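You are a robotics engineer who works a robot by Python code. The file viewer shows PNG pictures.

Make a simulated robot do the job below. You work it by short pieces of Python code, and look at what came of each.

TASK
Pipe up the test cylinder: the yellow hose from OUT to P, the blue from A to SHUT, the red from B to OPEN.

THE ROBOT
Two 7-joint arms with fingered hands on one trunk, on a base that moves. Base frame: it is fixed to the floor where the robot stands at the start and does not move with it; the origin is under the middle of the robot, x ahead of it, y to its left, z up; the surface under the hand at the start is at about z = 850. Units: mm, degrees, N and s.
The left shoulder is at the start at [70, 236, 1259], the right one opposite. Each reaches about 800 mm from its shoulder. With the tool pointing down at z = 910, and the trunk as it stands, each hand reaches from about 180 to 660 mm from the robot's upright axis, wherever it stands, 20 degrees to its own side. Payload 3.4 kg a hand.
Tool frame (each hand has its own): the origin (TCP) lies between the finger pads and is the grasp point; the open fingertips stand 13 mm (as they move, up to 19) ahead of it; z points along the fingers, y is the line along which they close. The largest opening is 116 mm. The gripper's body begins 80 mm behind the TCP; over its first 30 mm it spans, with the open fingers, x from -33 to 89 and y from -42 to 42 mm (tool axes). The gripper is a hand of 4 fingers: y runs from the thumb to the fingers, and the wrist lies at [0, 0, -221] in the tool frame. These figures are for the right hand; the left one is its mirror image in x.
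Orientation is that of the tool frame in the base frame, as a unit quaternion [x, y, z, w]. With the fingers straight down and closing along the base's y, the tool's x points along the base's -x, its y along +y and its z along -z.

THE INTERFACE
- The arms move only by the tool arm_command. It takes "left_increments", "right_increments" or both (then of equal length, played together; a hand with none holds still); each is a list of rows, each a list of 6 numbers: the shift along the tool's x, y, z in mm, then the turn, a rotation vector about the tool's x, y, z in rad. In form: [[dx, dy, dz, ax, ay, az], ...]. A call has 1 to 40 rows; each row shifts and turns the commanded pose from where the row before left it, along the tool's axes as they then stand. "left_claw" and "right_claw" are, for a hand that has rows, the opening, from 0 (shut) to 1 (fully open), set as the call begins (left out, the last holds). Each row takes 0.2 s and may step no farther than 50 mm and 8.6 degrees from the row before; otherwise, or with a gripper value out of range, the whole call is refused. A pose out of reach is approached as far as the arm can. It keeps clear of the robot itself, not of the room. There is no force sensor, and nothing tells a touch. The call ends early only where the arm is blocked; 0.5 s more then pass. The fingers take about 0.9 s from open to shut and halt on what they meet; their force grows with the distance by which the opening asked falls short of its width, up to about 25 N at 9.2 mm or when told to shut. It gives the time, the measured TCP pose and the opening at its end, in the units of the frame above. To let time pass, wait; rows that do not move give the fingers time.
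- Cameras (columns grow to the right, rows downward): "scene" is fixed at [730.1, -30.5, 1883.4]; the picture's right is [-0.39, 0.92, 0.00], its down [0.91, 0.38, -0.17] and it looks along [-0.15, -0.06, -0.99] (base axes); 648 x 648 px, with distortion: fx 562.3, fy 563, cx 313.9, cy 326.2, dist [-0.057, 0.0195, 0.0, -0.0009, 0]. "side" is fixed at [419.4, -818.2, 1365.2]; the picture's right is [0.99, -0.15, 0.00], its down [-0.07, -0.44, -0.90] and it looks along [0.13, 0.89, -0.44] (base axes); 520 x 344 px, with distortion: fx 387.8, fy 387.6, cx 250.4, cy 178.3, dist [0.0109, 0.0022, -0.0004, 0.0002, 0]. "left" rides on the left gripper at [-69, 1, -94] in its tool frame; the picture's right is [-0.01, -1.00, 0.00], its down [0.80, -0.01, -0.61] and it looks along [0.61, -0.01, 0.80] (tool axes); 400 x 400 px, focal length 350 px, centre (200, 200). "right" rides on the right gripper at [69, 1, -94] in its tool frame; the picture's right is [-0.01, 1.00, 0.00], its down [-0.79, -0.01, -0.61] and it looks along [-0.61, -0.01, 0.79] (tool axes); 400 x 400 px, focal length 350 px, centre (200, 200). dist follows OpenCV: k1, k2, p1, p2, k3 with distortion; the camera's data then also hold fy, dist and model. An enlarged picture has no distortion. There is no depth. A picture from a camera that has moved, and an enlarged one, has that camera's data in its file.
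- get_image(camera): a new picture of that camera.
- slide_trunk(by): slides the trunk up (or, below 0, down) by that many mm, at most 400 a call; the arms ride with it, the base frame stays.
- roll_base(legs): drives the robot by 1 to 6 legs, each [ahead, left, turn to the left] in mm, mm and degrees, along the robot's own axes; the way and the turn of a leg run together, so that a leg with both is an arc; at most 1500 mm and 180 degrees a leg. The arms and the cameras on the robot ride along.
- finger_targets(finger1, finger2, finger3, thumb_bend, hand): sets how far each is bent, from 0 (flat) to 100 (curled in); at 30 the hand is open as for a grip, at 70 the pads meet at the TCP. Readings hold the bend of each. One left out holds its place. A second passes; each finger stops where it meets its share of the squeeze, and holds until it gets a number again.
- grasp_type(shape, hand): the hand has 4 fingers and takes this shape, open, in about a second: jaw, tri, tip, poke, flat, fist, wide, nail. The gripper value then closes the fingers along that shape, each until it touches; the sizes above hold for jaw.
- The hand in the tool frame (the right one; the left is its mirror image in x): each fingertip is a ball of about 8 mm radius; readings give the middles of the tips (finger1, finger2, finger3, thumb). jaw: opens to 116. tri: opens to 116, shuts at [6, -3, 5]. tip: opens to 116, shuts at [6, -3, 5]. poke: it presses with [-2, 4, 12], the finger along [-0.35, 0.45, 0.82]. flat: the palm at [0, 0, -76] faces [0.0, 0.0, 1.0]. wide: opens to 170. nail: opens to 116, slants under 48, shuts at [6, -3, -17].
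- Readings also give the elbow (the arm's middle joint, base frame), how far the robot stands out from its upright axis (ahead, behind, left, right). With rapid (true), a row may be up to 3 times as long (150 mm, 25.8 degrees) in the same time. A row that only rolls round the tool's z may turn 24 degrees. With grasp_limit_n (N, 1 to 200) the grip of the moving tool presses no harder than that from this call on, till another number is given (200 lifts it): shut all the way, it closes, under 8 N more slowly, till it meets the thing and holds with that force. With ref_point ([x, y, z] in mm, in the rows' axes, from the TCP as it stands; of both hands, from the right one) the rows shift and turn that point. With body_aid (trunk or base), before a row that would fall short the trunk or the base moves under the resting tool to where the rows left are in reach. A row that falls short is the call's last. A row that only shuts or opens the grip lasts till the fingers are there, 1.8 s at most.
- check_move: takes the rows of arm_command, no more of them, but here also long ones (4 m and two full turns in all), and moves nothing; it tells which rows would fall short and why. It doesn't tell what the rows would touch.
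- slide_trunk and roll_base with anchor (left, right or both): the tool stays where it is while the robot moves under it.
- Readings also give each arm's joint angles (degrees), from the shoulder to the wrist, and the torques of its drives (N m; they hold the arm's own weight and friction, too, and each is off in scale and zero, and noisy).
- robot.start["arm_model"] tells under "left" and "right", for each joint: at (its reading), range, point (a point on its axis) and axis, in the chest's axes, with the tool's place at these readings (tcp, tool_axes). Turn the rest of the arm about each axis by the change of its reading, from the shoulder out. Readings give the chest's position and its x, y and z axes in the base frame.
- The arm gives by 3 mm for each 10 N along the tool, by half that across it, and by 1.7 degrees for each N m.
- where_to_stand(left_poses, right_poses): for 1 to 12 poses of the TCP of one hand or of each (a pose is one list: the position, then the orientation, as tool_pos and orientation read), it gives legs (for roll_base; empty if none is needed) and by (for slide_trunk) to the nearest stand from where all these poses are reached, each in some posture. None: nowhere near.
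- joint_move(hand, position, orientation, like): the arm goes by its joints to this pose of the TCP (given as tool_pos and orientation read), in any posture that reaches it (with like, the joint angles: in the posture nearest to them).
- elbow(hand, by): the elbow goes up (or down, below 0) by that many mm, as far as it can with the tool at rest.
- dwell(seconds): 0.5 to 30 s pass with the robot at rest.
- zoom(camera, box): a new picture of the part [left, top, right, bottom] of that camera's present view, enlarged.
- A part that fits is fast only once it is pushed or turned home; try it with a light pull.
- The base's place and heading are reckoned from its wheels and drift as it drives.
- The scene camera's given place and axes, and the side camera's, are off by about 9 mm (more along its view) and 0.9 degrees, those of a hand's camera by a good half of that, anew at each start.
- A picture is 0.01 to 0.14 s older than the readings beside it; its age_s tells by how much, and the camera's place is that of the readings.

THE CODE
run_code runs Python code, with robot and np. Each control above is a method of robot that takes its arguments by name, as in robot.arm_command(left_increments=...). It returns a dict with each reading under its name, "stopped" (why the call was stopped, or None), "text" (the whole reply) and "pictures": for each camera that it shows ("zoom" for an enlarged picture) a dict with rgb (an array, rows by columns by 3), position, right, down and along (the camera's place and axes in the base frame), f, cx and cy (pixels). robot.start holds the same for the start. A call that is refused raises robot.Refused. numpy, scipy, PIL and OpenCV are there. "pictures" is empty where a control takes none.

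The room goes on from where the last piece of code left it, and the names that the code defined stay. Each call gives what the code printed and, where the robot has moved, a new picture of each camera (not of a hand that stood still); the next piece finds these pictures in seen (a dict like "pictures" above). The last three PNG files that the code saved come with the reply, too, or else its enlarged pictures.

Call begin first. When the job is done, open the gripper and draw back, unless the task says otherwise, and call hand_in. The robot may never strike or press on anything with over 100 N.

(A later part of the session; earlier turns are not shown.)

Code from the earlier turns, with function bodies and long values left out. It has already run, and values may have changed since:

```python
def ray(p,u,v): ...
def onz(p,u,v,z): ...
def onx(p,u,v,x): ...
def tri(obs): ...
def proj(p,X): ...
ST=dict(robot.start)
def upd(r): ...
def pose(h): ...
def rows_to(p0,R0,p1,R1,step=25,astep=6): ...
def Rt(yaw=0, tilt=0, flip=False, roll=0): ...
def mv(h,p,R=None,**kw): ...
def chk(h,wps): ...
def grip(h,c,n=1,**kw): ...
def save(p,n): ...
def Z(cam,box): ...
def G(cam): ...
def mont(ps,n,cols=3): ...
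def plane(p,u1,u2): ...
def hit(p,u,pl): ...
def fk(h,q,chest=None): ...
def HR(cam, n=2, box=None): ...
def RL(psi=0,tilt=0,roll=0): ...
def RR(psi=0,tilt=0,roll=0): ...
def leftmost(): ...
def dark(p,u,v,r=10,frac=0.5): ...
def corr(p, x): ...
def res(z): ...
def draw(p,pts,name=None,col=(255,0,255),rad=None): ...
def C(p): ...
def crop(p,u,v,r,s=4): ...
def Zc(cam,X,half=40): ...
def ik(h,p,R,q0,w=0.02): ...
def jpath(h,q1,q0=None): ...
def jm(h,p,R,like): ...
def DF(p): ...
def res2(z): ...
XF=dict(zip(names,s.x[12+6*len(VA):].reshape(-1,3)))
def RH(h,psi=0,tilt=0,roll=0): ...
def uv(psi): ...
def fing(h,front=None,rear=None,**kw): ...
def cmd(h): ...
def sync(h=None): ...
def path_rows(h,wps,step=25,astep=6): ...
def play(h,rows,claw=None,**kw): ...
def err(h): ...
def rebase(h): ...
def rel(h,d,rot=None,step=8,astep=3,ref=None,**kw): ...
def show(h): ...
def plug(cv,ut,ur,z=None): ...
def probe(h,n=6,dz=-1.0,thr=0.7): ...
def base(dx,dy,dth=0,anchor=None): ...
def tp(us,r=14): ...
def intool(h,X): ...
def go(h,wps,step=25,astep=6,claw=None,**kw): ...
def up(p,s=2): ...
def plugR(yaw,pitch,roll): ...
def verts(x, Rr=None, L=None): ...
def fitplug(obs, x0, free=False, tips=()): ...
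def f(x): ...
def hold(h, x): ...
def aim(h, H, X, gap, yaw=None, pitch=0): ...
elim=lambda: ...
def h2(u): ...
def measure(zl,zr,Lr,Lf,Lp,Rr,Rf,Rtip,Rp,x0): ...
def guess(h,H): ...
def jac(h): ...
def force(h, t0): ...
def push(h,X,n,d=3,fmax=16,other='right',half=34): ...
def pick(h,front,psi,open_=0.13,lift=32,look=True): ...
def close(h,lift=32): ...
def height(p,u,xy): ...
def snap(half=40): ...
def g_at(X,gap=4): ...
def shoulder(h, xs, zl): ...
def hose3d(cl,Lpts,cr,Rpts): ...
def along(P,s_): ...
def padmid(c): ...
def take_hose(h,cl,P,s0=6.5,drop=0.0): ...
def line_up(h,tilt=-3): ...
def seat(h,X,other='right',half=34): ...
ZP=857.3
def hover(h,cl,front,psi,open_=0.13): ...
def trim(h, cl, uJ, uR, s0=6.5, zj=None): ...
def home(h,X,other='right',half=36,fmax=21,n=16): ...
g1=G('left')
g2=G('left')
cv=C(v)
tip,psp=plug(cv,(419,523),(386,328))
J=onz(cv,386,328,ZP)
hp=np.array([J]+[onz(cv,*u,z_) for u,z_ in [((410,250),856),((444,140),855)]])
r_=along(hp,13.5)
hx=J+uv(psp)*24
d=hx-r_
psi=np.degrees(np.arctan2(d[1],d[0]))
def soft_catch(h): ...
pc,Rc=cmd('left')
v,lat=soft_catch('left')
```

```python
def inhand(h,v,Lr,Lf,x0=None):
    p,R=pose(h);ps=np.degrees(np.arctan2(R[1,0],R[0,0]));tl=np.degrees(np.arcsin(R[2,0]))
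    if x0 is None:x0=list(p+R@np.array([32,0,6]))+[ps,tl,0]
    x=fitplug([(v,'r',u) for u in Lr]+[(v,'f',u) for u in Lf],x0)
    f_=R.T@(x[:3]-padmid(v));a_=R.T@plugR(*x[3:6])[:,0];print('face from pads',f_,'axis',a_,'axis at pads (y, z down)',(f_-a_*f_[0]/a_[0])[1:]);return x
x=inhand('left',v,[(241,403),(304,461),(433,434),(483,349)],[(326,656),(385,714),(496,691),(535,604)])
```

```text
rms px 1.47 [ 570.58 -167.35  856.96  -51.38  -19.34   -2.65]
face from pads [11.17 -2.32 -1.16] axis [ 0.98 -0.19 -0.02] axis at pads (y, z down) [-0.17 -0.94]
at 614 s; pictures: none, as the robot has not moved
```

```python
pc,Rc=cmd('left');hd=Rc[:,0].copy();hd[2]=0;hd/=np.linalg.norm(hd)
rel('left',-hd*14,rot=[0,0,4],ref=pc-Rc[:,0]*19,step=4,astep=1.2)
v1=C(HR('left',1,(100,130,280,310)))
fing('left',front=64);fing('left',front=70)
v2=C(HR('left',1,(100,130,280,310)))
rel('left',[0,0,15],step=3);print(ST['left_fingertips'])
pc,Rc=cmd('left');fp=pc+Rc@np.array([19,0,5]);lat=Rc[:,1]*-1
rel('left',[0,0,25],rot=-lat*21,ref=fp,astep=3);print(cmd('left')[1][:,2])
upd(robot.arm_command(left_increments=[[0]*6],grasp_limit_n=16));print(ST['left_fingertips'])
v3=C(HR('left',1,(100,130,280,310)));mont([v1,v2,v3],'z')
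```

```text
tips [[-19.5, 12.5, 4.8], [19.2, 19.5, 4.8], [19.3, -20.4, 5.7], [-19.2, -8.4, 6.5]] [67.0, 62.0, 61.0, 70.0]
tips [[-19.5, 12.5, 4.8], [18.7, 19.4, 6.3], [19.5, -18.5, 5.4], [-19.2, -8.4, 6.5]] [67.0, 62.0, 62.0, 70.0]
[[-19.5, 12.5, 4.8], [18.7, 19.4, 6.3], [19.5, -18.5, 5.4], [-19.2, -8.4, 6.5]]
[-0.  0. -1.]
[[-19.5, 12.5, 4.8], [18.7, 19.4, 6.3], [19.5, -18.5, 5.4], [-19.2, -8.4, 6.5]]
at 621 s; pictures: scene, left, side, z.png
```

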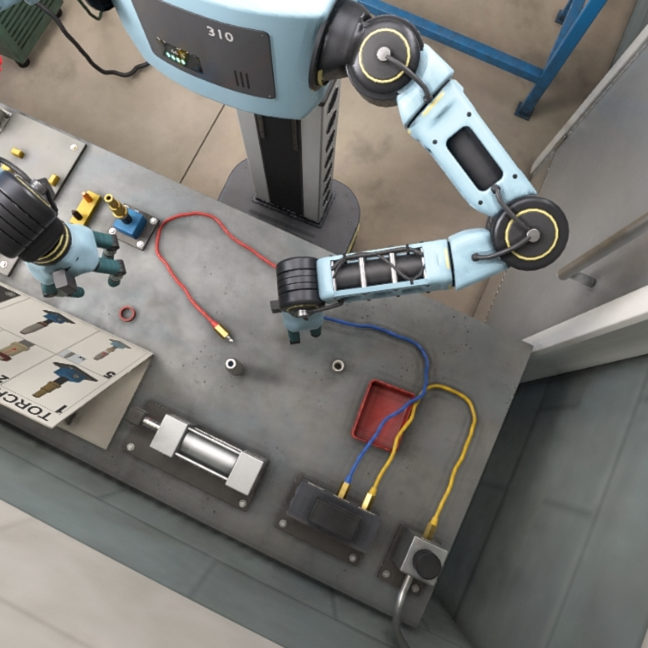

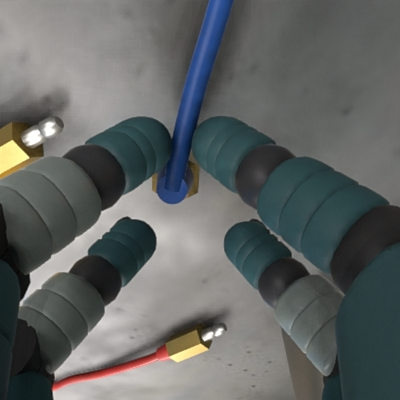

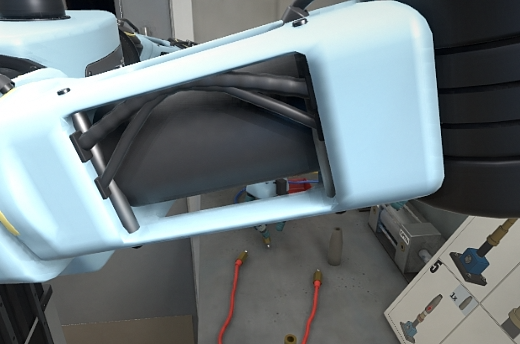

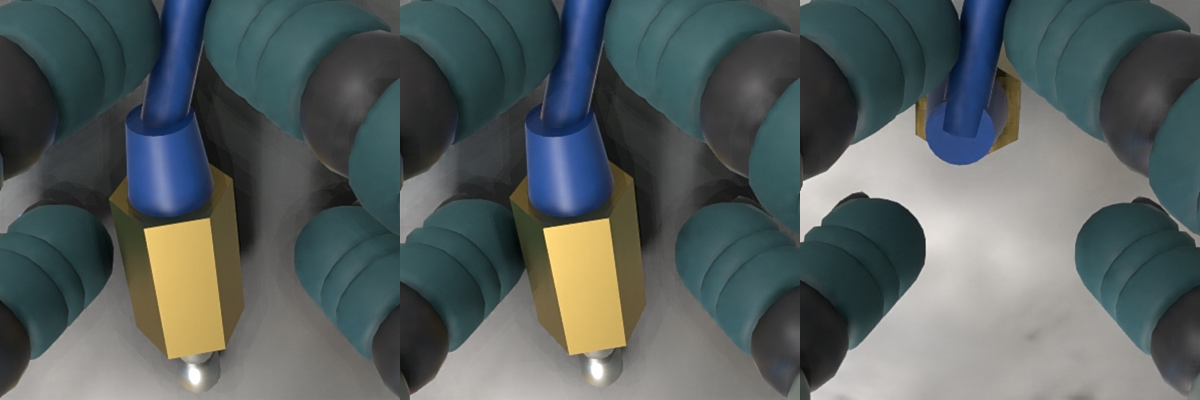

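```python
import inspect
show('left') if show.__code__.co_argcount else show()
```

```text
left [ 551.  -126.1  903.6] err [-0.05  3.05 -1.4 ] [-0.31 -0.09 -0.49] J [62.6, 68.6, -89.3, 128.0, 66.4, -76.7, -87.0] t 621.1
at 621 s; pictures: none, as the robot has not moved
```

```python
print(ST['left_fingertips'], {k:v for k,v in ST.items() if 'left' in k})
a=G('scene');b=G('side');c=HR('left',2)
mont([a,c],'z')
```

```text
[[-19.5, 12.5, 4.8], [18.7, 19.4, 6.3], [19.5, -18.5, 5.4], [-19.2, -8.4, 6.5]] {'left_tool_pos': [551.0, -126.1, 903.6], 'left_orientation': [0.87, -0.494, 0.002, 0.002], 'left_opening': 6.0, 'left_shape': 'fingers', 'left_bend': [67.0, 62.0, 62.0, 70.0], 'left_fingertips': [[-19.5, 12.5, 4.8], [18.7, 19.4, 6.3], [19.5, -18.5, 5.4], [-19.2, -8.4, 6.5]], 'left_joint angles': [62.6, 68.6, -89.3, 128.0, 66.4, -76.7, -87.0], 'left_joint torques': [7.82, 3.34, 4.97, 2.64, -0.06, -0.12, 0.15], 'left_elbow': [387.9, 120.2, 1206.8], 'trunk travel left (down, up)': [-769.0, 171.0], "left joints allow a turn about the tool's z of": [80.0, -260.0], 'stopped in row 5 (left hand)': 'the arm was blocked; the commanded pose is now the measured one', 'left hand out of reach, approached as far as the arm can': 'row 1'}
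at 621 s; pictures: z.png
```

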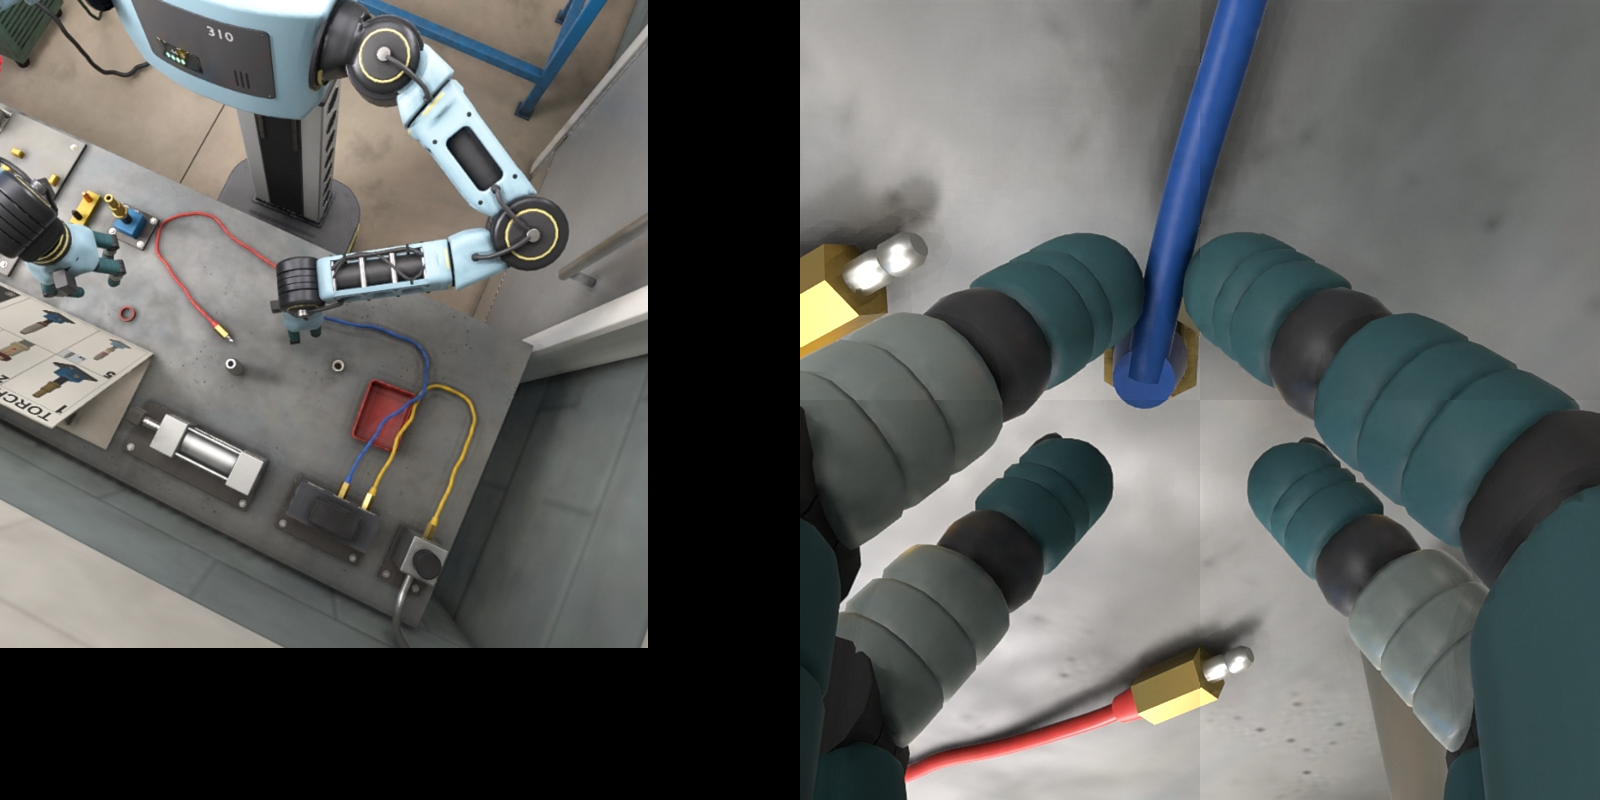

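```python
h='left'
pc,Rc=cmd(h);print(pc,Rc[:,0])
hd=Rc[:,0].copy();hd[2]=0;hd/=np.linalg.norm(hd)
fp=pc+Rc@np.array([19,0,5]);lat=np.cross([0,0,1],hd)
fing(h,front=58)
rel(h,[0,0,0],rot=lat*23,ref=fp,astep=3);show(h)
pc,Rc=cmd(h);pm_,Rm=pose(h);print('front pads z (measured pose)',(pm_+Rm@np.array([19,0,5.2]))[2])
zf=(pm_+Rm@np.array([19,0,5.2]))[2]
rel(h,-hd*34+[0,0,-(zf-866)],step=5);show(h)
pm_,Rm=pose(h);print('front pads z',(pm_+Rm@np.array([19,0,5.2]))[2],ST['left_fingertips'])
v=C(HR(h,2,(100,130,280,310)));mont([v,G('side')],'z')
```

```text
[ 551.05 -129.15  905.  ] [ 0.52 -0.85 -0.  ]
tips [[-19.5, 12.2, 5.9], [19.4, 26.8, 4.2], [19.0, -26.7, 4.0], [-19.2, -8.4, 6.5]] [67.0, 58.0, 57.0, 70.0]
left [ 553.1 -129.8  909.8] err [ 0.25  2.31 -2.23] [-0.11  0.15 -0.48] J [68.4, 48.2, -93.5, 114.5, 72.2, -101.0, -80.2] t 624.9
front pads z (measured pose) 897.5941900994653
left [ 535.  -102.6  880. ] err [-0.18  0.47 -0.43] [-0.17  0.03 -0.43] J [65.0, 53.6, -96.2, 116.3, 67.3, -96.4, -82.1] t 628.1
front pads z 867.8258590915129 [[-18.6, 12.6, 6.4], [19.4, 26.8, 4.2], [19.0, -26.7, 4.0], [-18.8, -8.4, 5.2]]
at 628 s; pictures: scene, left, side, z.png
```

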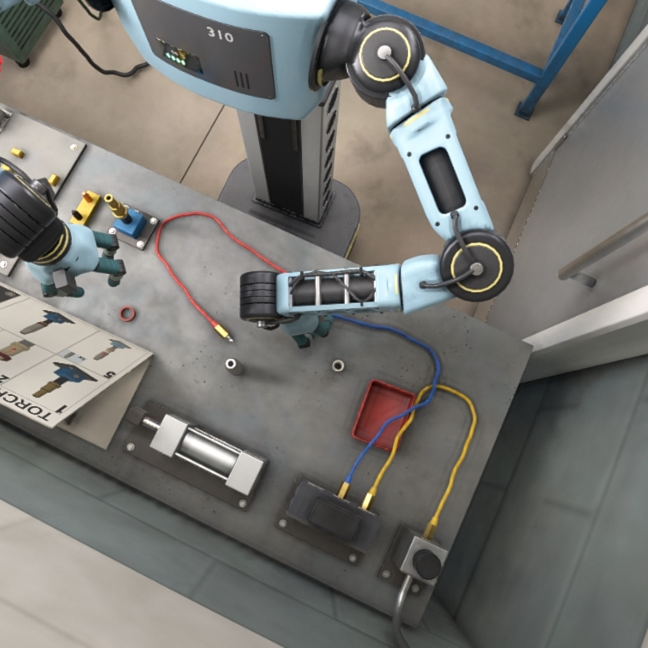

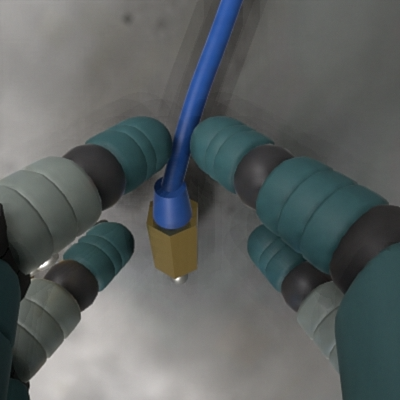

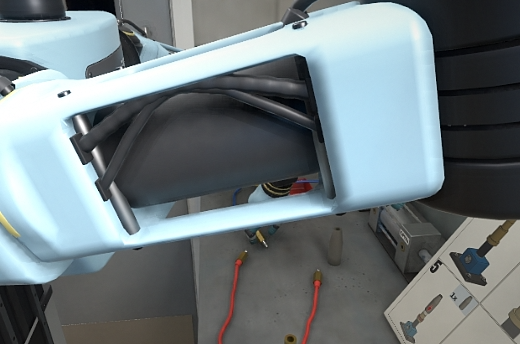

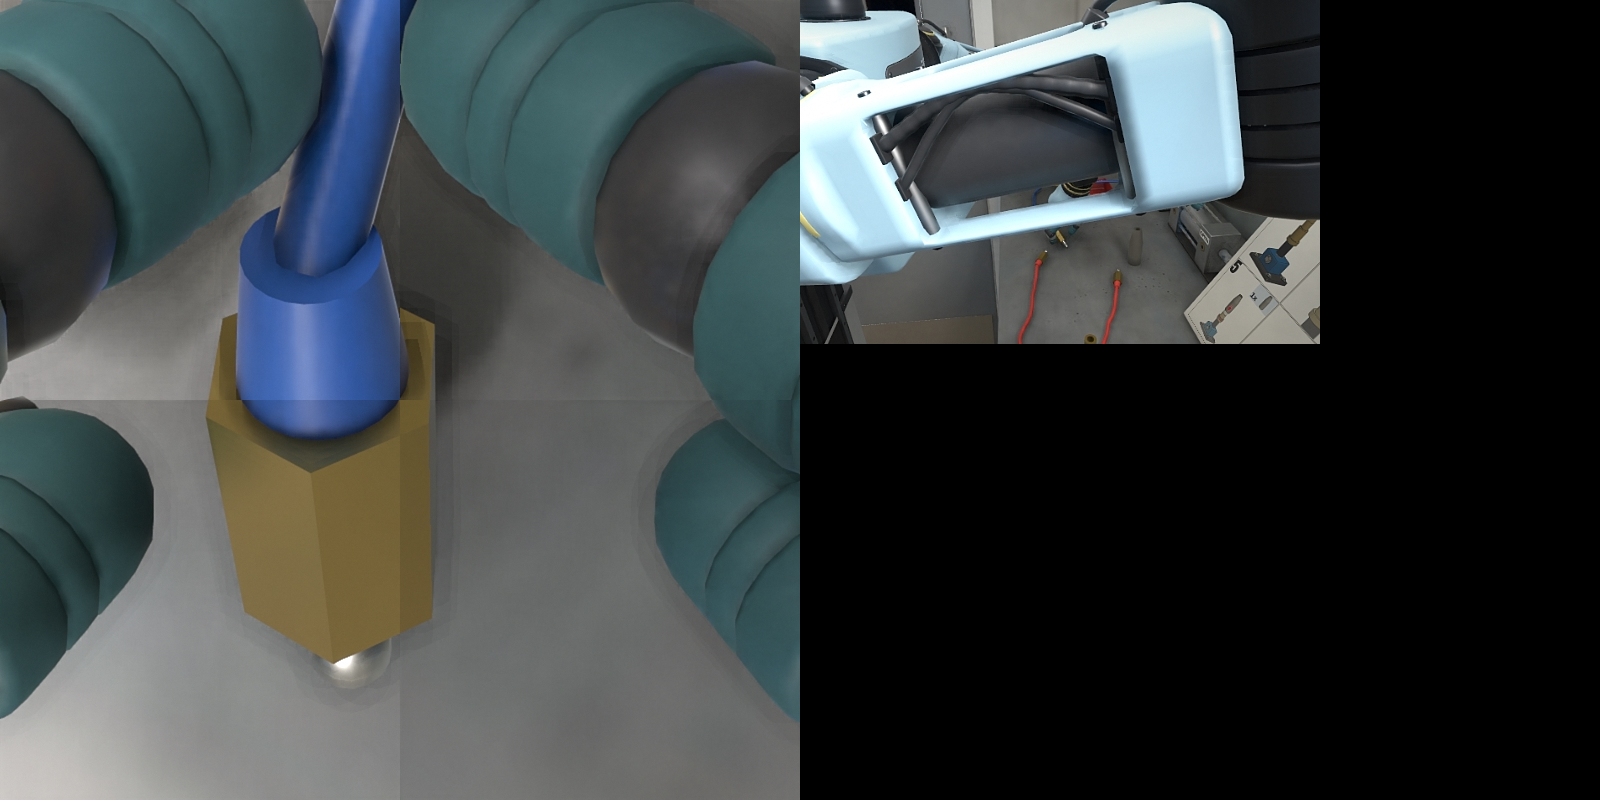

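```python
p,R=pose(h)
x=inhand(h,v,[(222,318),(207,418),(311,471),(430,421),(434,322)],[(245,611),(333,662),(432,618)],x0=list(p+R@np.array([25,0,14]))+[-59,-35,0])
print(padmid(v))
```

```text
rms px 0.9 [ 543.35 -124.4   860.04  -58.37  -34.77   32.42]
face from pads [9.8  4.85 4.21] axis [ 0.98 -0.01  0.21] axis at pads (y, z down) [4.97 2.14]
[ 543.73 -115.56  867.71]
at 628 s; pictures: none, as the robot has not moved
```

```python
rel(h,-hd*6+[0,0,-4.2],step=2.5);show(h)
v0=C(HR(h,1,(100,130,280,310)))
fing(h,front=63)
v1=C(HR(h,1,(100,130,280,310)))
fing(h,front=70)
v2=C(HR(h,1,(100,130,280,310)))
mont([v0,v1,v2],'z');print(padmid(v2))
```

```text
left [532.1 -96.1 875.6] err [ 0.04  1.84 -0.63] [-0.11  0.15 -0.48] J [64.6, 54.7, -96.5, 116.7, 66.6, -95.7, -82.5] t 629.0
tips [[-18.6, 12.6, 6.4], [19.4, 17.8, 5.0], [19.6, -18.8, 4.4], [-18.8, -8.4, 5.2]] [67.0, 63.0, 63.0, 70.0]
tips [[-18.6, 12.6, 6.4], [19.1, 13.7, 7.0], [18.4, -13.8, 5.8], [-18.8, -8.4, 5.2]] [67.0, 65.0, 65.0, 70.0]
[ 539.67 -109.48  864.61]
at 631 s; pictures: scene, left, side, z.png
```

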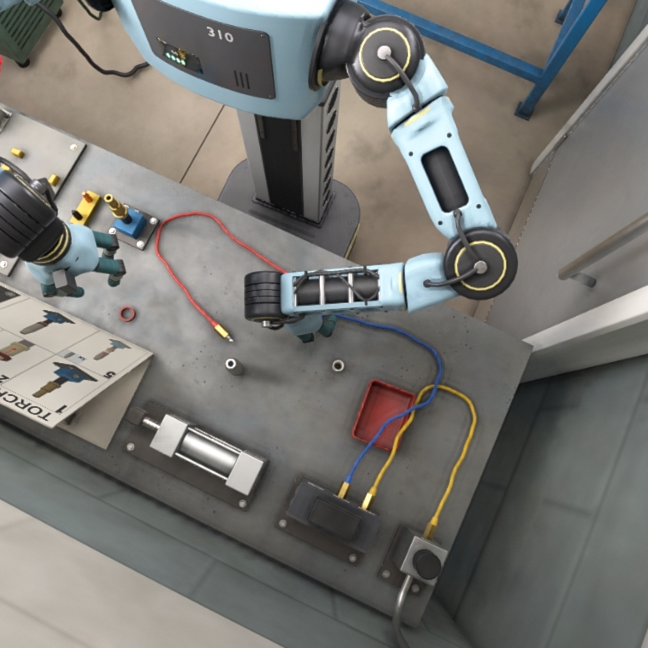

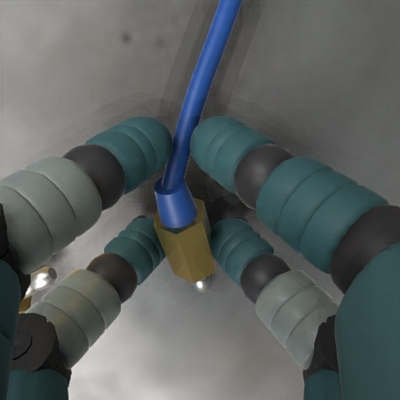

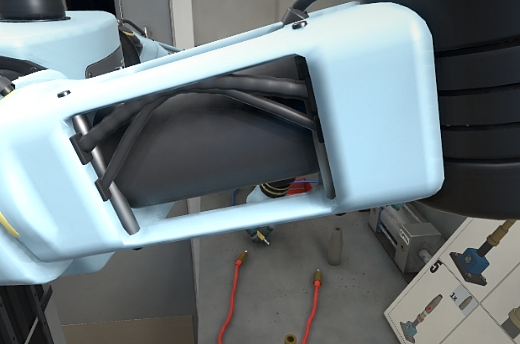

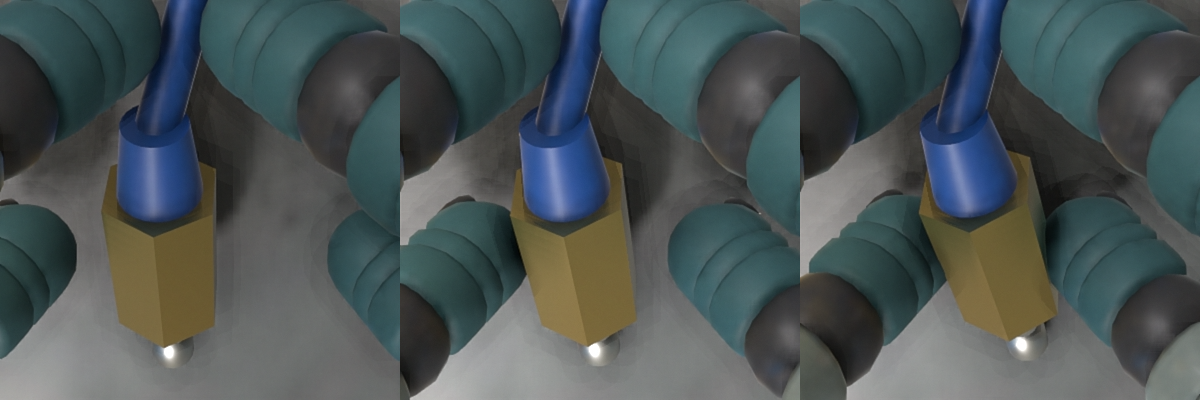

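```python
rel(h,[0,0,20],step=5);show(h)
r=grip(h,None,1) if False else None
upd(robot.dwell(seconds=0.5));print(ST['left_fingertips'])
v=C(HR(h,2,(100,130,280,310)));save(v,'z')
```

```text
left [531.  -94.6 895.2] err [-1.06  3.34 -1.03] [-0.17  0.03 -0.43] J [66.1, 56.1, -95.1, 119.1, 68.5, -97.9, -82.3] t 632.8
[[-18.6, 12.0, 4.9], [19.1, 13.7, 7.0], [19.4, -14.4, 7.4], [-18.8, -8.4, 5.2]]
at 633 s; pictures: scene, left, side, z.png
```

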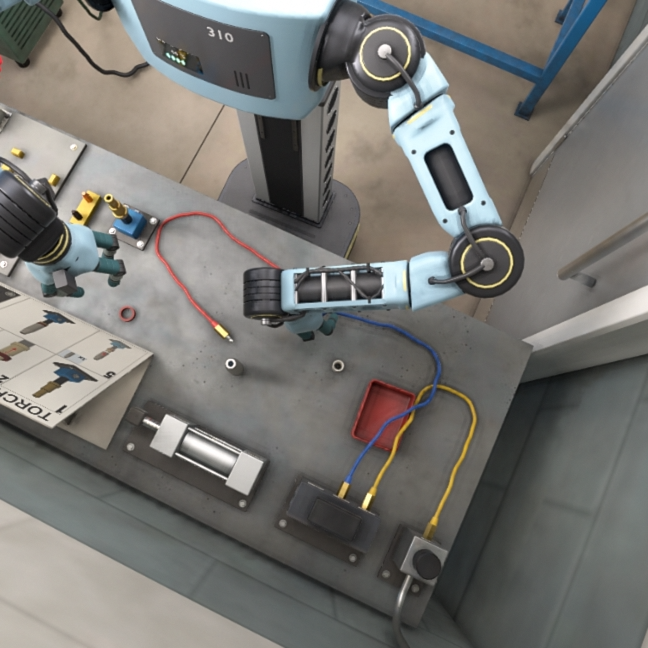

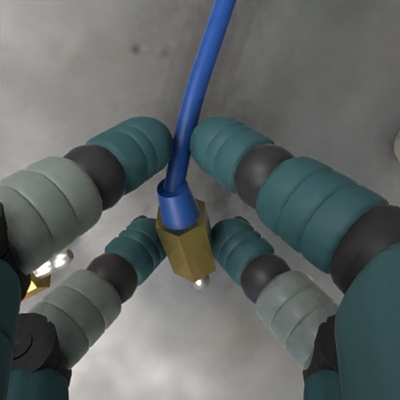

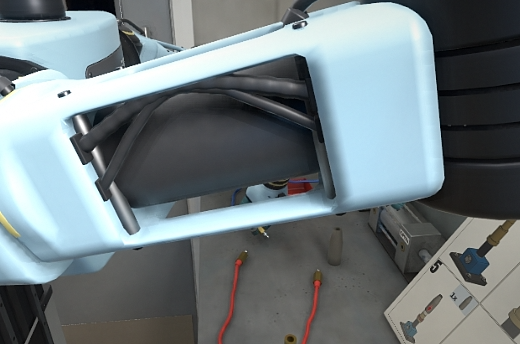

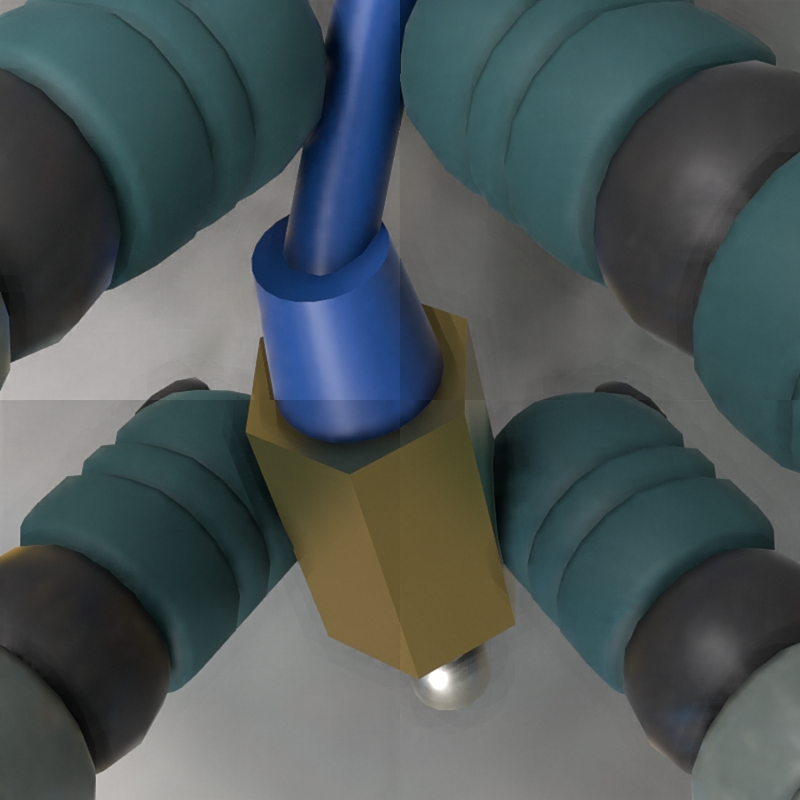

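```python
p,R=pose(h)
x=inhand(h,v,[(260,338),(247,431),(351,473),(464,419),(467,320)],[(329,635),(419,678),(515,624)],x0=list(p+R@np.array([28,0,8]))+[-50,-30,0])
H=hold(h,x);print(H)
print(XF)
a=G('scene');z=Z('scene',(130,250,450,570));save(z,'z')
```

```text
rms px 1.22 [ 545.46 -115.72  875.93  -47.6   -31.37  -21.81]
face from pads [10.46 -1.78  3.06] axis [ 0.97 -0.17  0.15] axis at pads (y, z down) [0.07 1.4 ]
(array([28.32, -2.2 , 10.03]), array([ 0.97, -0.16,  0.15]))
{'OPEN': array([ 797.37, -246.29,  904.22]), 'SHUT': array([ 804.21, -106.45,  904.02]), 'B': array([809.59,   8.51, 903.95]), 'A': array([811.86,  54.58, 903.8 ]), 'P': array([813.91, 100.54, 903.84]), 'cone': array([ 678.57, -204.29,  930.82]), 'sleeve': array([603.6 , -33.36, 876.05]), 's1': array([781.33, -79.11, 848.96]), 's2': array([ 723.81, -249.47,  848.96]), 's3': array([628.5 , -66.76, 848.96]), 's4': array([759.51,  89.96, 848.95]), 's5': array([636.56, -52.4 , 848.95])}
at 633 s; pictures: z.png
```

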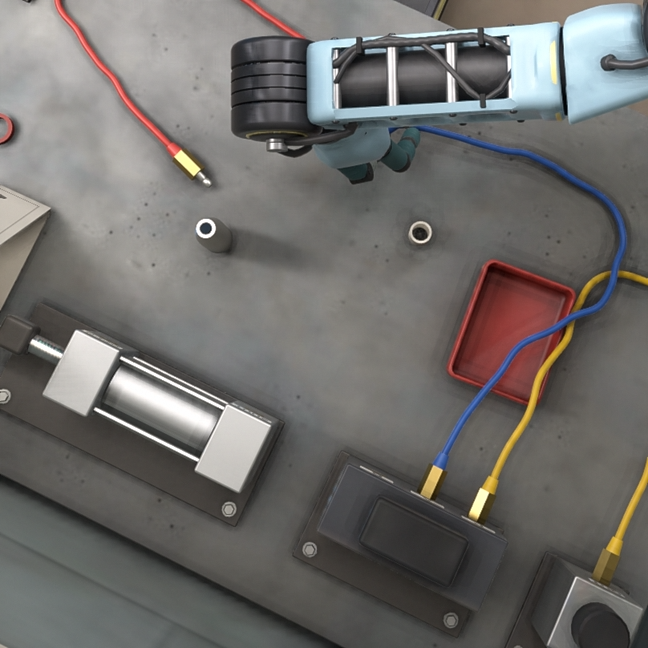

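```python
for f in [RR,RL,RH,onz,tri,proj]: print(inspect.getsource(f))
cr=C(G('right'));sc=G('scene');sd=G('side')
print(pose('right'),ST['right_elbow'],ST['right_joint angles'])
mont([up(cr),sc],'z')
```

```text
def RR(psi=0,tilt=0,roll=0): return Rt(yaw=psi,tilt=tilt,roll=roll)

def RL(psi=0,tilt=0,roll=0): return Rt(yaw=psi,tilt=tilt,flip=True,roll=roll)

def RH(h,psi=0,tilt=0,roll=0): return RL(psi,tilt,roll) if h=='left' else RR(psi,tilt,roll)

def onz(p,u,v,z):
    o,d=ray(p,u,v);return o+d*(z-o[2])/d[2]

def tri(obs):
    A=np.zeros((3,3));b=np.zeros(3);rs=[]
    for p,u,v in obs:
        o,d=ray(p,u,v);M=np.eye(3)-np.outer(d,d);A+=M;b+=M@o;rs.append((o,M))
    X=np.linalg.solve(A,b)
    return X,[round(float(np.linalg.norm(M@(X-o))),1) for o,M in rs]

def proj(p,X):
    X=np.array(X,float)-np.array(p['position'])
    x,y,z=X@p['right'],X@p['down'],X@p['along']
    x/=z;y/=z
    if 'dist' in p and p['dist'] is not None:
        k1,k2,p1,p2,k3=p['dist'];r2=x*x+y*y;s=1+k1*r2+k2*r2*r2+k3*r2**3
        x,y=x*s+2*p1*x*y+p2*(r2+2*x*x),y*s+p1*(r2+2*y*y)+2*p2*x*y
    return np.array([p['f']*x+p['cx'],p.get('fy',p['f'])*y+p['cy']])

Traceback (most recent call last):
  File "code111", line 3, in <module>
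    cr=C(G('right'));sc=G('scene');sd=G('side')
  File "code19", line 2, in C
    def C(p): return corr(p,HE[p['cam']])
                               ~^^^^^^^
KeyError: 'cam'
at 633 s; pictures: none, as the robot has not moved
```

```python
def GC(cam):
    g=G(cam);g['cam']=cam;g['tool']=pose(cam);return C(g)
cr=GC('right');sc=G('scene');sd=G('side')
print(pose('right'),ST['right_elbow'],ST['right_joint angles'])
mont([up(cr),sc],'z')
```

```text
(array([ 649. , -401.1, 1127.8]), array([[-0.76, -0.65, -0.  ],
       [-0.65,  0.76,  0.  ],
       [ 0.  ,  0.  , -1.  ]])) [525.1, -680.7, 1340.8] [107.4, 24.0, -94.5, 96.1, -73.9, 90.9, 121.2]
at 633 s; pictures: z.png
```

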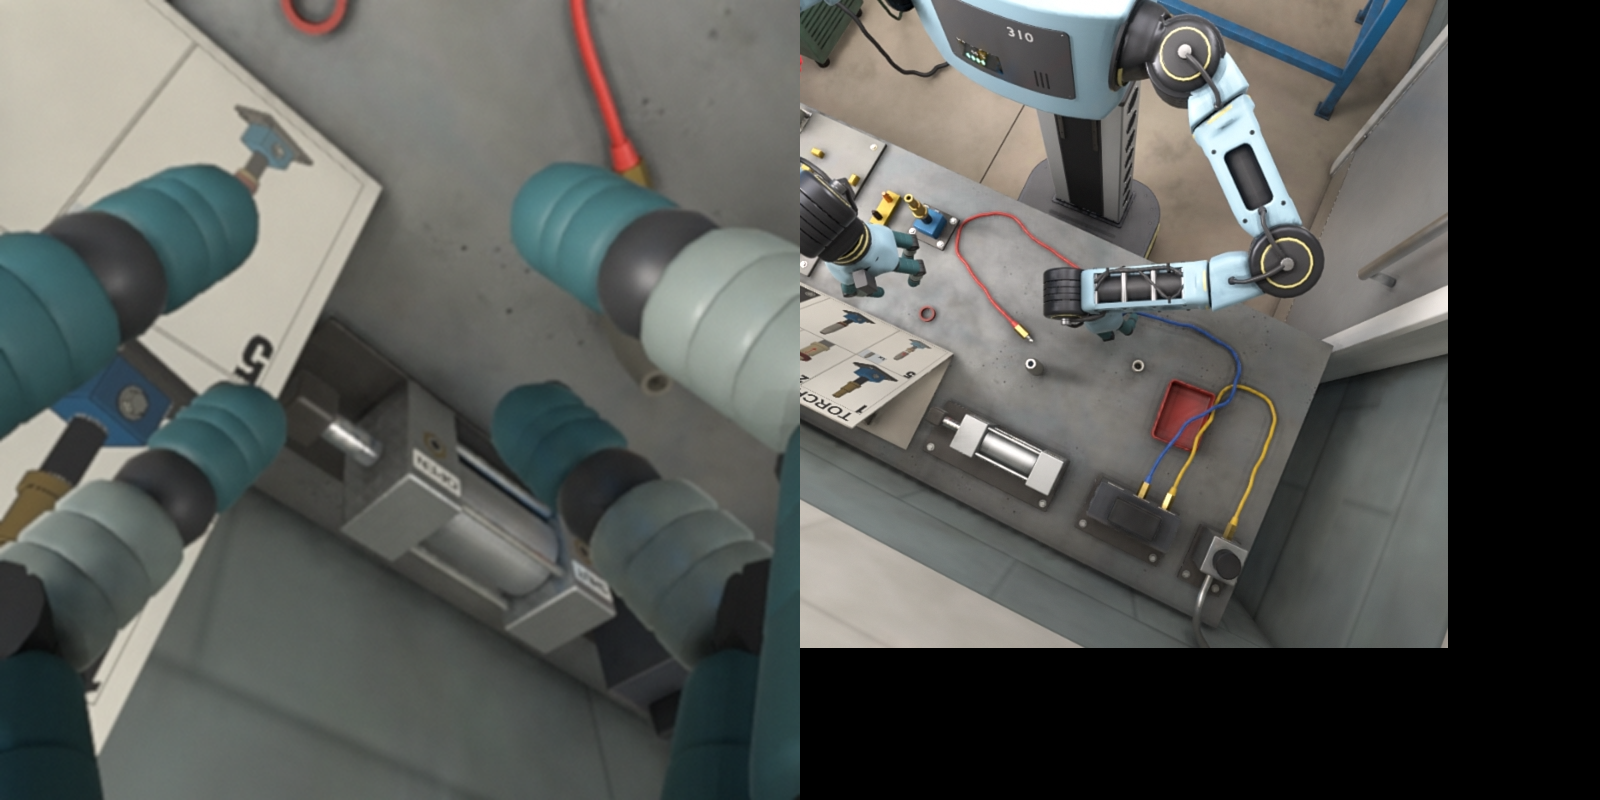

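```python
print(tri([(cr,48.5,377.5),(sc,53,429)]),tri([(cr,191,94),(sc,153,352)]))
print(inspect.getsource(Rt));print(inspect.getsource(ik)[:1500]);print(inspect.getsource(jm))
for p_,ps,tl in [((690,-345,1012),64,40),((670,-340,1012),60,40)]:
    R=RR(ps,tl);c=np.array(p_)+R@np.array([69,1,-94]);print('cam',c,'look',R@np.array([-.61,-.01,.79]),'wrist',np.array(p_)+R@np.array([0,0,-221]))
    for t in ([19,58,5],[-19,58,5],[-19,-58,5],[19,-58,5]):print(np.array(p_)+R@np.array(t))
```

```text
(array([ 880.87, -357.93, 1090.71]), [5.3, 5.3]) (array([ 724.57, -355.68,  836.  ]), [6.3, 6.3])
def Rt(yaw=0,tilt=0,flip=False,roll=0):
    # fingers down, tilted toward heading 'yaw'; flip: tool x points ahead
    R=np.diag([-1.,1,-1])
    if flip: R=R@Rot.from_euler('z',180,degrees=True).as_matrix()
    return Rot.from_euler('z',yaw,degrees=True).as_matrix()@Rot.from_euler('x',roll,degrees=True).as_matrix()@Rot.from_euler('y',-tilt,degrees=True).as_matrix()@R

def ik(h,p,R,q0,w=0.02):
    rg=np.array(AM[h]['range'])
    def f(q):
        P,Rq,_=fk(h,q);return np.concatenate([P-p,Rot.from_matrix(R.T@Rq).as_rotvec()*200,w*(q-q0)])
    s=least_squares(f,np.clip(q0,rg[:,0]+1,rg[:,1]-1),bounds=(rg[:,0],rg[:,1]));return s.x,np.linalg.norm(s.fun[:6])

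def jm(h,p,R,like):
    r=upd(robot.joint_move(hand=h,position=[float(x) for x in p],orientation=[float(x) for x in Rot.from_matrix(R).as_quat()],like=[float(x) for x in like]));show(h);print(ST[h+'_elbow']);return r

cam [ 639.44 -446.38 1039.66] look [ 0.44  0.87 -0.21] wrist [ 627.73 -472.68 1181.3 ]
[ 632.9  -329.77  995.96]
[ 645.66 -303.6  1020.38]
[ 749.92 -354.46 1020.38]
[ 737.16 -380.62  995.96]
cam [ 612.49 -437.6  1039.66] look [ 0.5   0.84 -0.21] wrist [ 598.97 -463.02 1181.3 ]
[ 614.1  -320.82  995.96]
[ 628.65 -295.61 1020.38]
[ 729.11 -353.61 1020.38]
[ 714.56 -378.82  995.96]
at 633 s; pictures: none, as the robot has not moved
```

```python
q=np.array(ST['right_joint angles'],float)
for p_,R_ in [((665,-380,1090),RR(50,15)),((690,-345,1012),RR(64,40))]:
    q,e=ik('right',np.array(p_,float),R_,q);print(q,e,fk('right',q)[2] if len(fk('right',q))>2 else '')
go('right',[((665,-380,1090),RR(50,15))],step=20,claw=0.8);show('right');print(ST['right_elbow'],np.linalg.norm(np.array(ST['right_elbow'])-[419,-818,1365]))
go('right',[((690,-345,1012),RR(64,40))],step=15,astep=5);show('right');print(ST['right_elbow'],np.linalg.norm(np.array(ST['right_elbow'])-[419,-818,1365]))
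```

```text
[101.77  30.66 -95.64 105.8  -86.49  73.95 115.39] 0.0047194270226709285 [array([ 274.2 , -526.38, 1263.24]), array([ 274.18, -593.28, 1263.38]), array([ 343.22, -635.18, 1277.85]), array([ 519.17, -708.49, 1311.8 ]), array([ 572.61, -622.42, 1312.68]), array([ 628.2 , -423.85, 1303.88]), array([ 637.37, -412.99, 1250.74])]
[  85.52   39.21  -99.51  109.09 -104.17   39.83  100.42] 0.007900715194315623 [array([ 274.2 , -526.38, 1263.24]), array([ 274.19, -593.28, 1263.36]), array([ 337.5 , -645.23, 1258.48]), array([ 502.73, -744.62, 1240.94]), array([ 560.84, -664.43, 1219.58]), array([ 627.64, -472.86, 1181.65]), array([ 643.16, -441.13, 1139.5 ])]
right [ 664.  -381.7 1089.8] err [-1.  -1.7 -0.2] [-0.09  0.11  0.14] J [102.0, 31.0, -95.4, 106.9, -86.7, 74.3, 116.0] t 634.8
[517.2, -714.0, 1310.6] 153.0313693332188
right [ 689.  -346.7 1011.1] err [-1.  -1.7 -0.9] [-0.11 -0.01 -0.19] J [87.4, 39.2, -101.3, 110.1, -104.6, 39.1, 102.2] t 637.1
[503.6, -745.6, 1246.9] 162.31614214242518
at 637 s; pictures: scene, right, side
```

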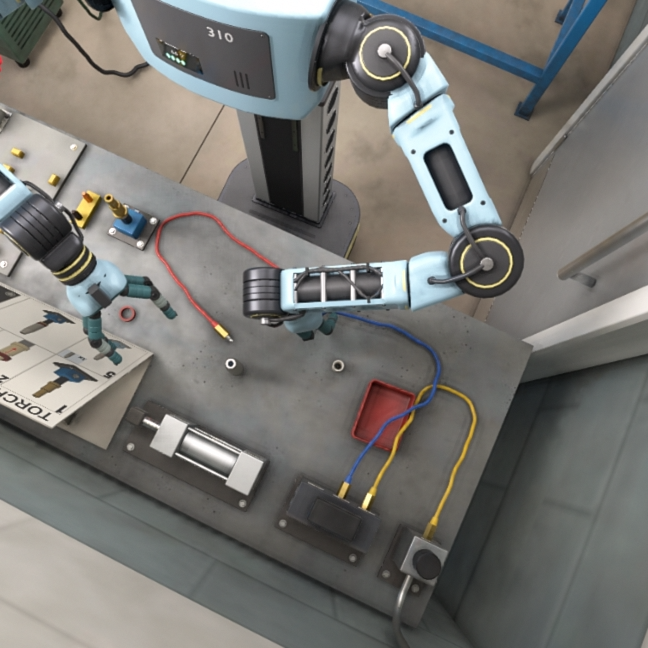

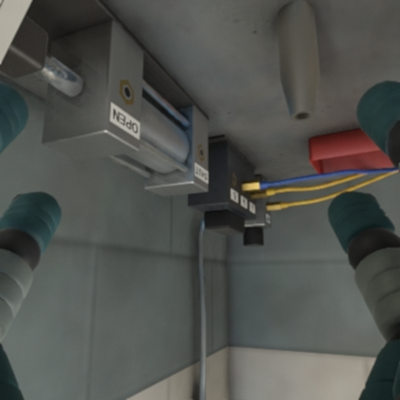

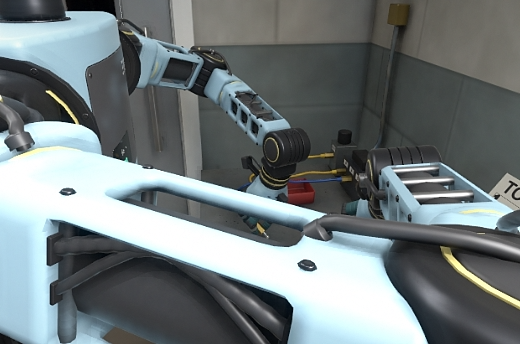

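```python
h='left';SH=XF['SHUT']
pT,RT=aim(h,H,SH,30);print(pT,RT)
p1,R1=aim(h,H,np.array([565,-120,950.]),0,yaw=-35)
go(h,[(p1,R1)],step=12,astep=4);show(h);print(ST['left_elbow'],ST['left_fingertips'])
z1=Z('scene',(230,260,490,520))
p2,R2=aim(h,H,np.array([640,-135,965.]),0,yaw=-20)
go(h,[(p2,R2)],step=12,astep=4);show(h);print(ST['left_elbow'],ST['left_fingertips'])
z2=Z('scene',(230,260,490,520));mont([z1,z2],'z')
```

```text
[ 744.89 -101.5   909.82] [[ 0.97 -0.21  0.16]
 [-0.22 -0.97  0.07]
 [ 0.14 -0.1  -0.99]]
left [541.1 -99.7 955. ] err [-0.95  1.67 -0.8 ] [ 0.02  0.32 -0.42] J [66.8, 83.9, -87.9, 141.5, 64.0, -73.1, -74.1] t 639.4
[328.9, 144.0, 1241.4] [[-18.6, 12.0, 4.9], [19.1, 13.7, 7.0], [19.4, -14.4, 7.4], [-18.8, -8.4, 5.2]]
left [ 612.7 -122.2  970.6] err [-0.3   0.74 -0.2 ] [-0.23 -0.14 -0.37] J [69.8, 68.7, -83.1, 128.0, 67.8, -80.7, -59.7] t 642.0
[393.2, 122.7, 1221.4] [[-18.6, 12.0, 4.9], [19.1, 13.7, 7.0], [19.4, -14.4, 7.4], [-18.8, -8.4, 5.2]]
at 642 s; pictures: scene, left, side, z.png
```

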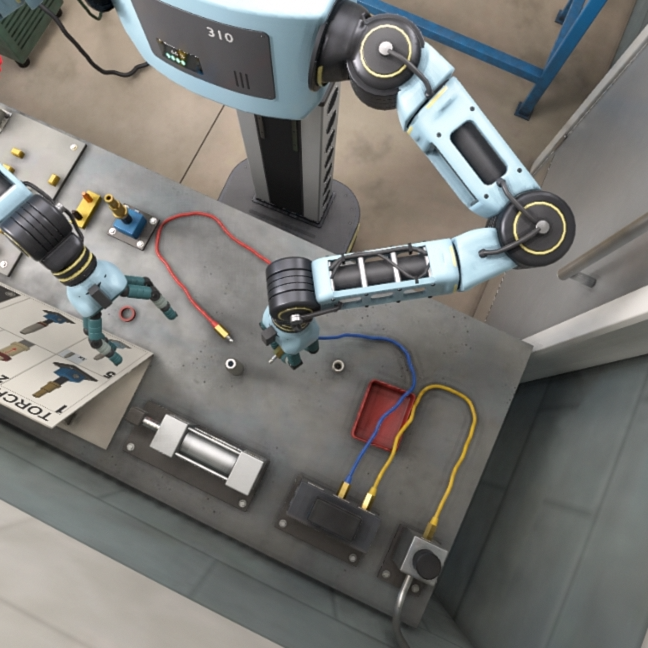

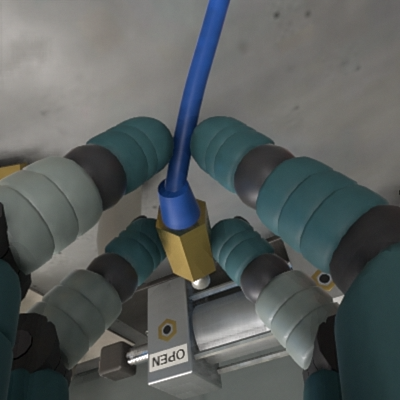

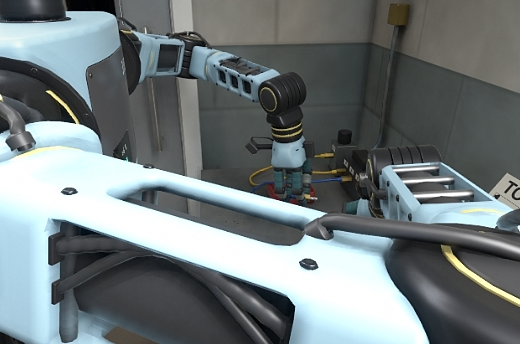

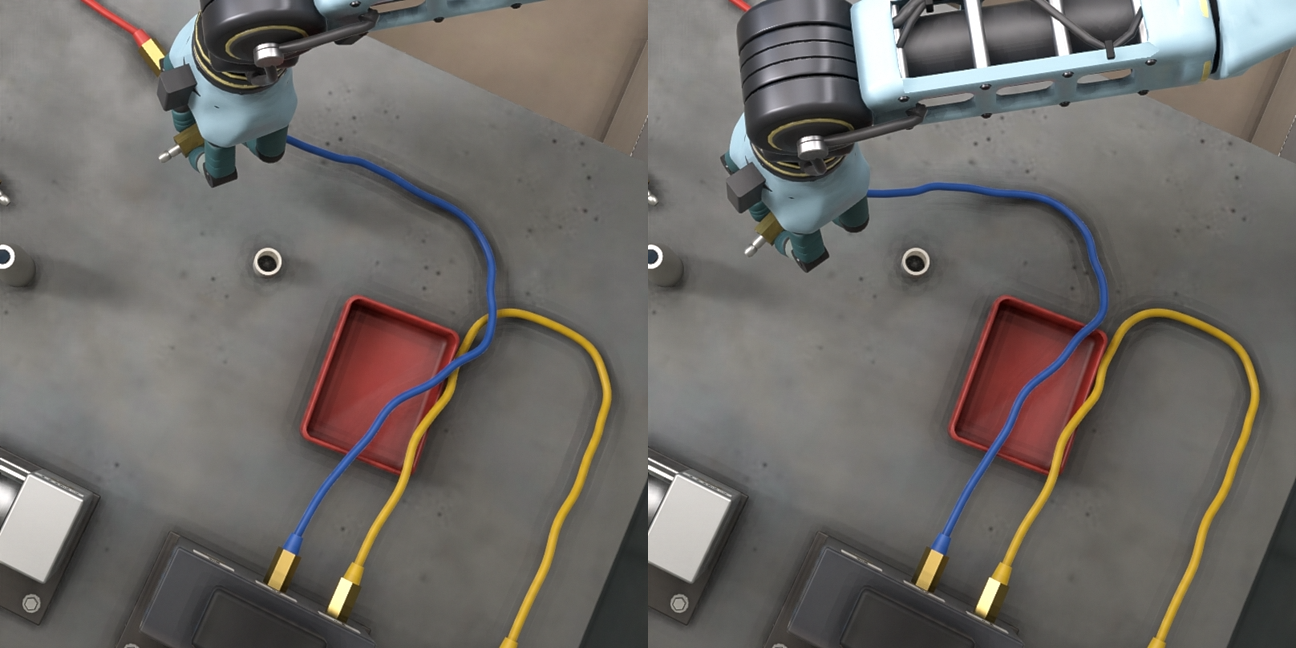

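```python
p3,R3=aim(h,H,np.array([705,-125,965.]),0,yaw=-6)
go(h,[(p3,R3)],step=10,astep=4);show(h);print(ST['left_elbow'],ST['left_fingertips'])
z1=Z('scene',(230,260,490,520))
p4,R4=aim(h,H,np.array([755,-110,960.]),0,yaw=-3)
go(h,[(p4,R4)],step=10,astep=4);show(h);print(ST['left_elbow'],ST['left_fingertips'])
z2=Z('scene',(230,260,490,520));mont([z1,z2],'z')
```

```text
left [ 675.  -119.2  969.5] err [-0.89  0.63 -1.3 ] [-0.23 -0.08 -0.63] J [72.5, 58.9, -82.6, 112.7, 69.4, -83.4, -52.1] t 644.5
[433.0, 95.0, 1214.0] [[-18.6, 12.0, 4.9], [19.1, 13.7, 7.0], [19.4, -14.4, 7.4], [-18.8, -8.4, 5.2]]
left [ 725.8 -106.2  964.7] err [ 0.14  0.16 -1.1 ] [-0.12 -0.22 -0.61] J [73.5, 52.7, -82.7, 98.8, 69.9, -81.9, -56.6] t 646.1
[455.8, 77.6, 1214.5] [[-18.6, 12.0, 4.9], [19.1, 13.7, 7.0], [19.4, -14.4, 7.4], [-18.8, -8.4, 5.2]]
at 646 s; pictures: scene, left, side, z.png
```

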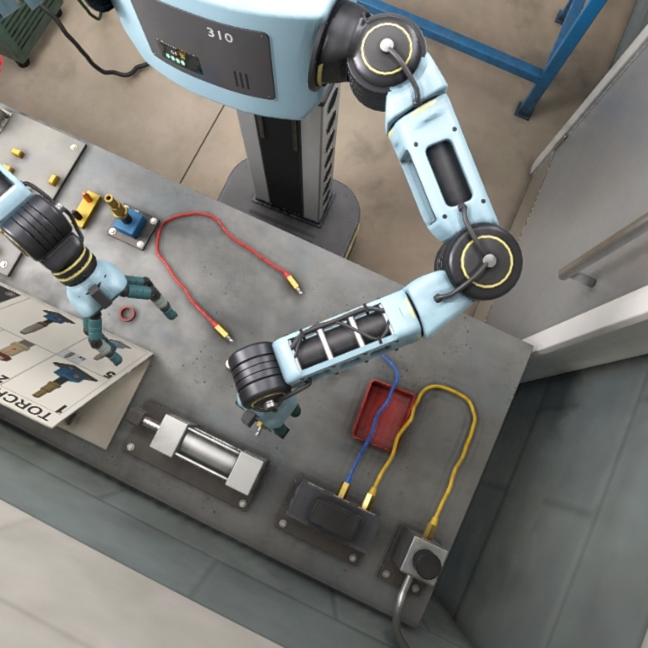

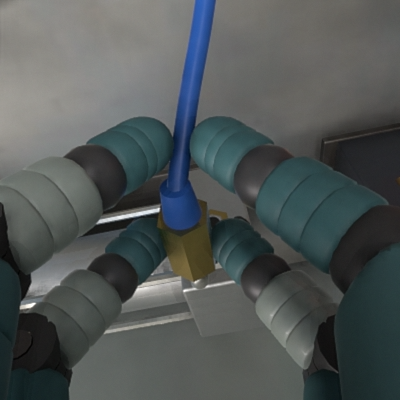

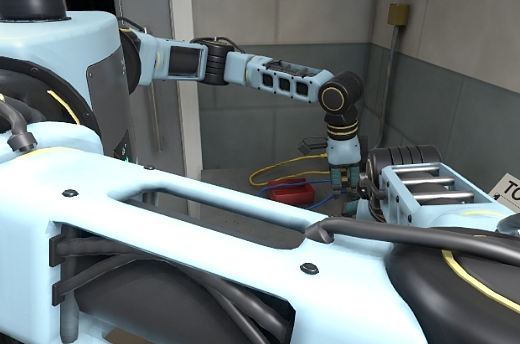

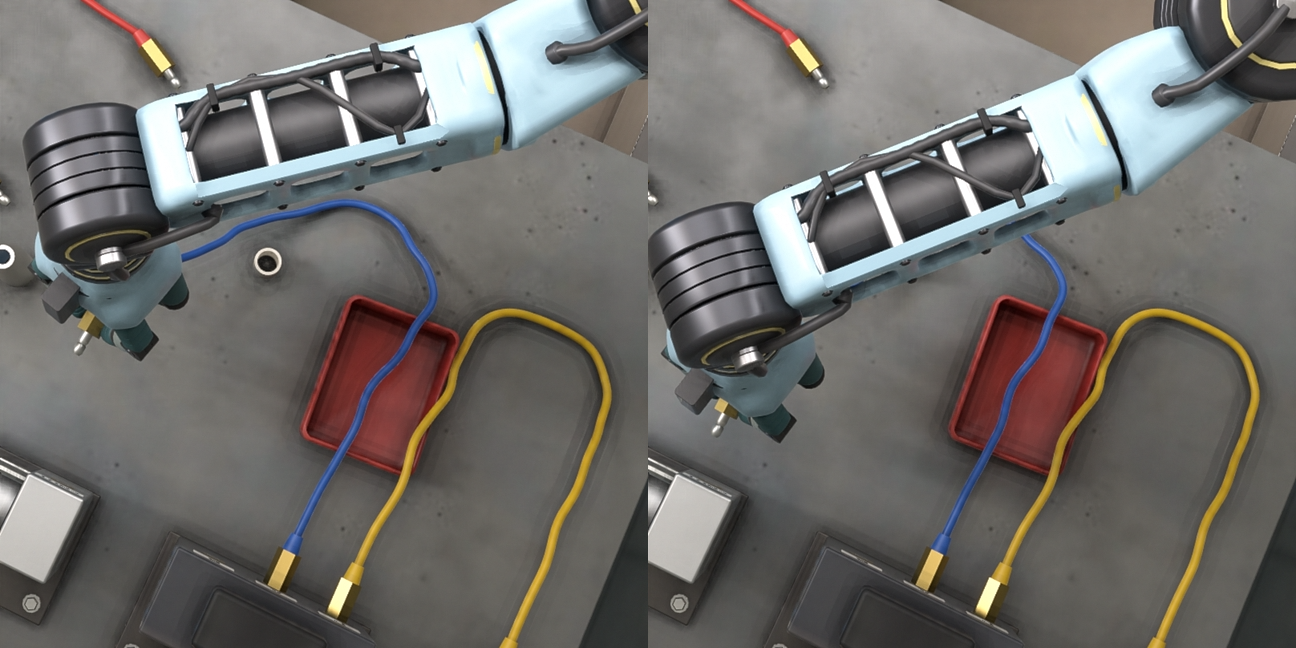

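```python
s1=Z('side',(240,150,360,230))
pr,Rr=cmd('right');c=pr+Rr@np.array([69,1,-94])
rel('right',[0,0,0],rot=[0,0,24],ref=c,astep=5);show('right');print(ST['right_elbow'])
z=Zc('right',XF['sleeve'],70)
mont([s1,z,GC('right')],'z')
```

```text
right [ 644.3 -334.3 1011.9] err [-0.1 -1.1 -0.1] [0.13 0.23 0.19] J [83.0, 39.1, -96.3, 107.1, -80.6, 44.4, 62.2] t 648.4
[500.0, -744.1, 1232.0]
at 648 s; pictures: scene, right, side, z.png
```

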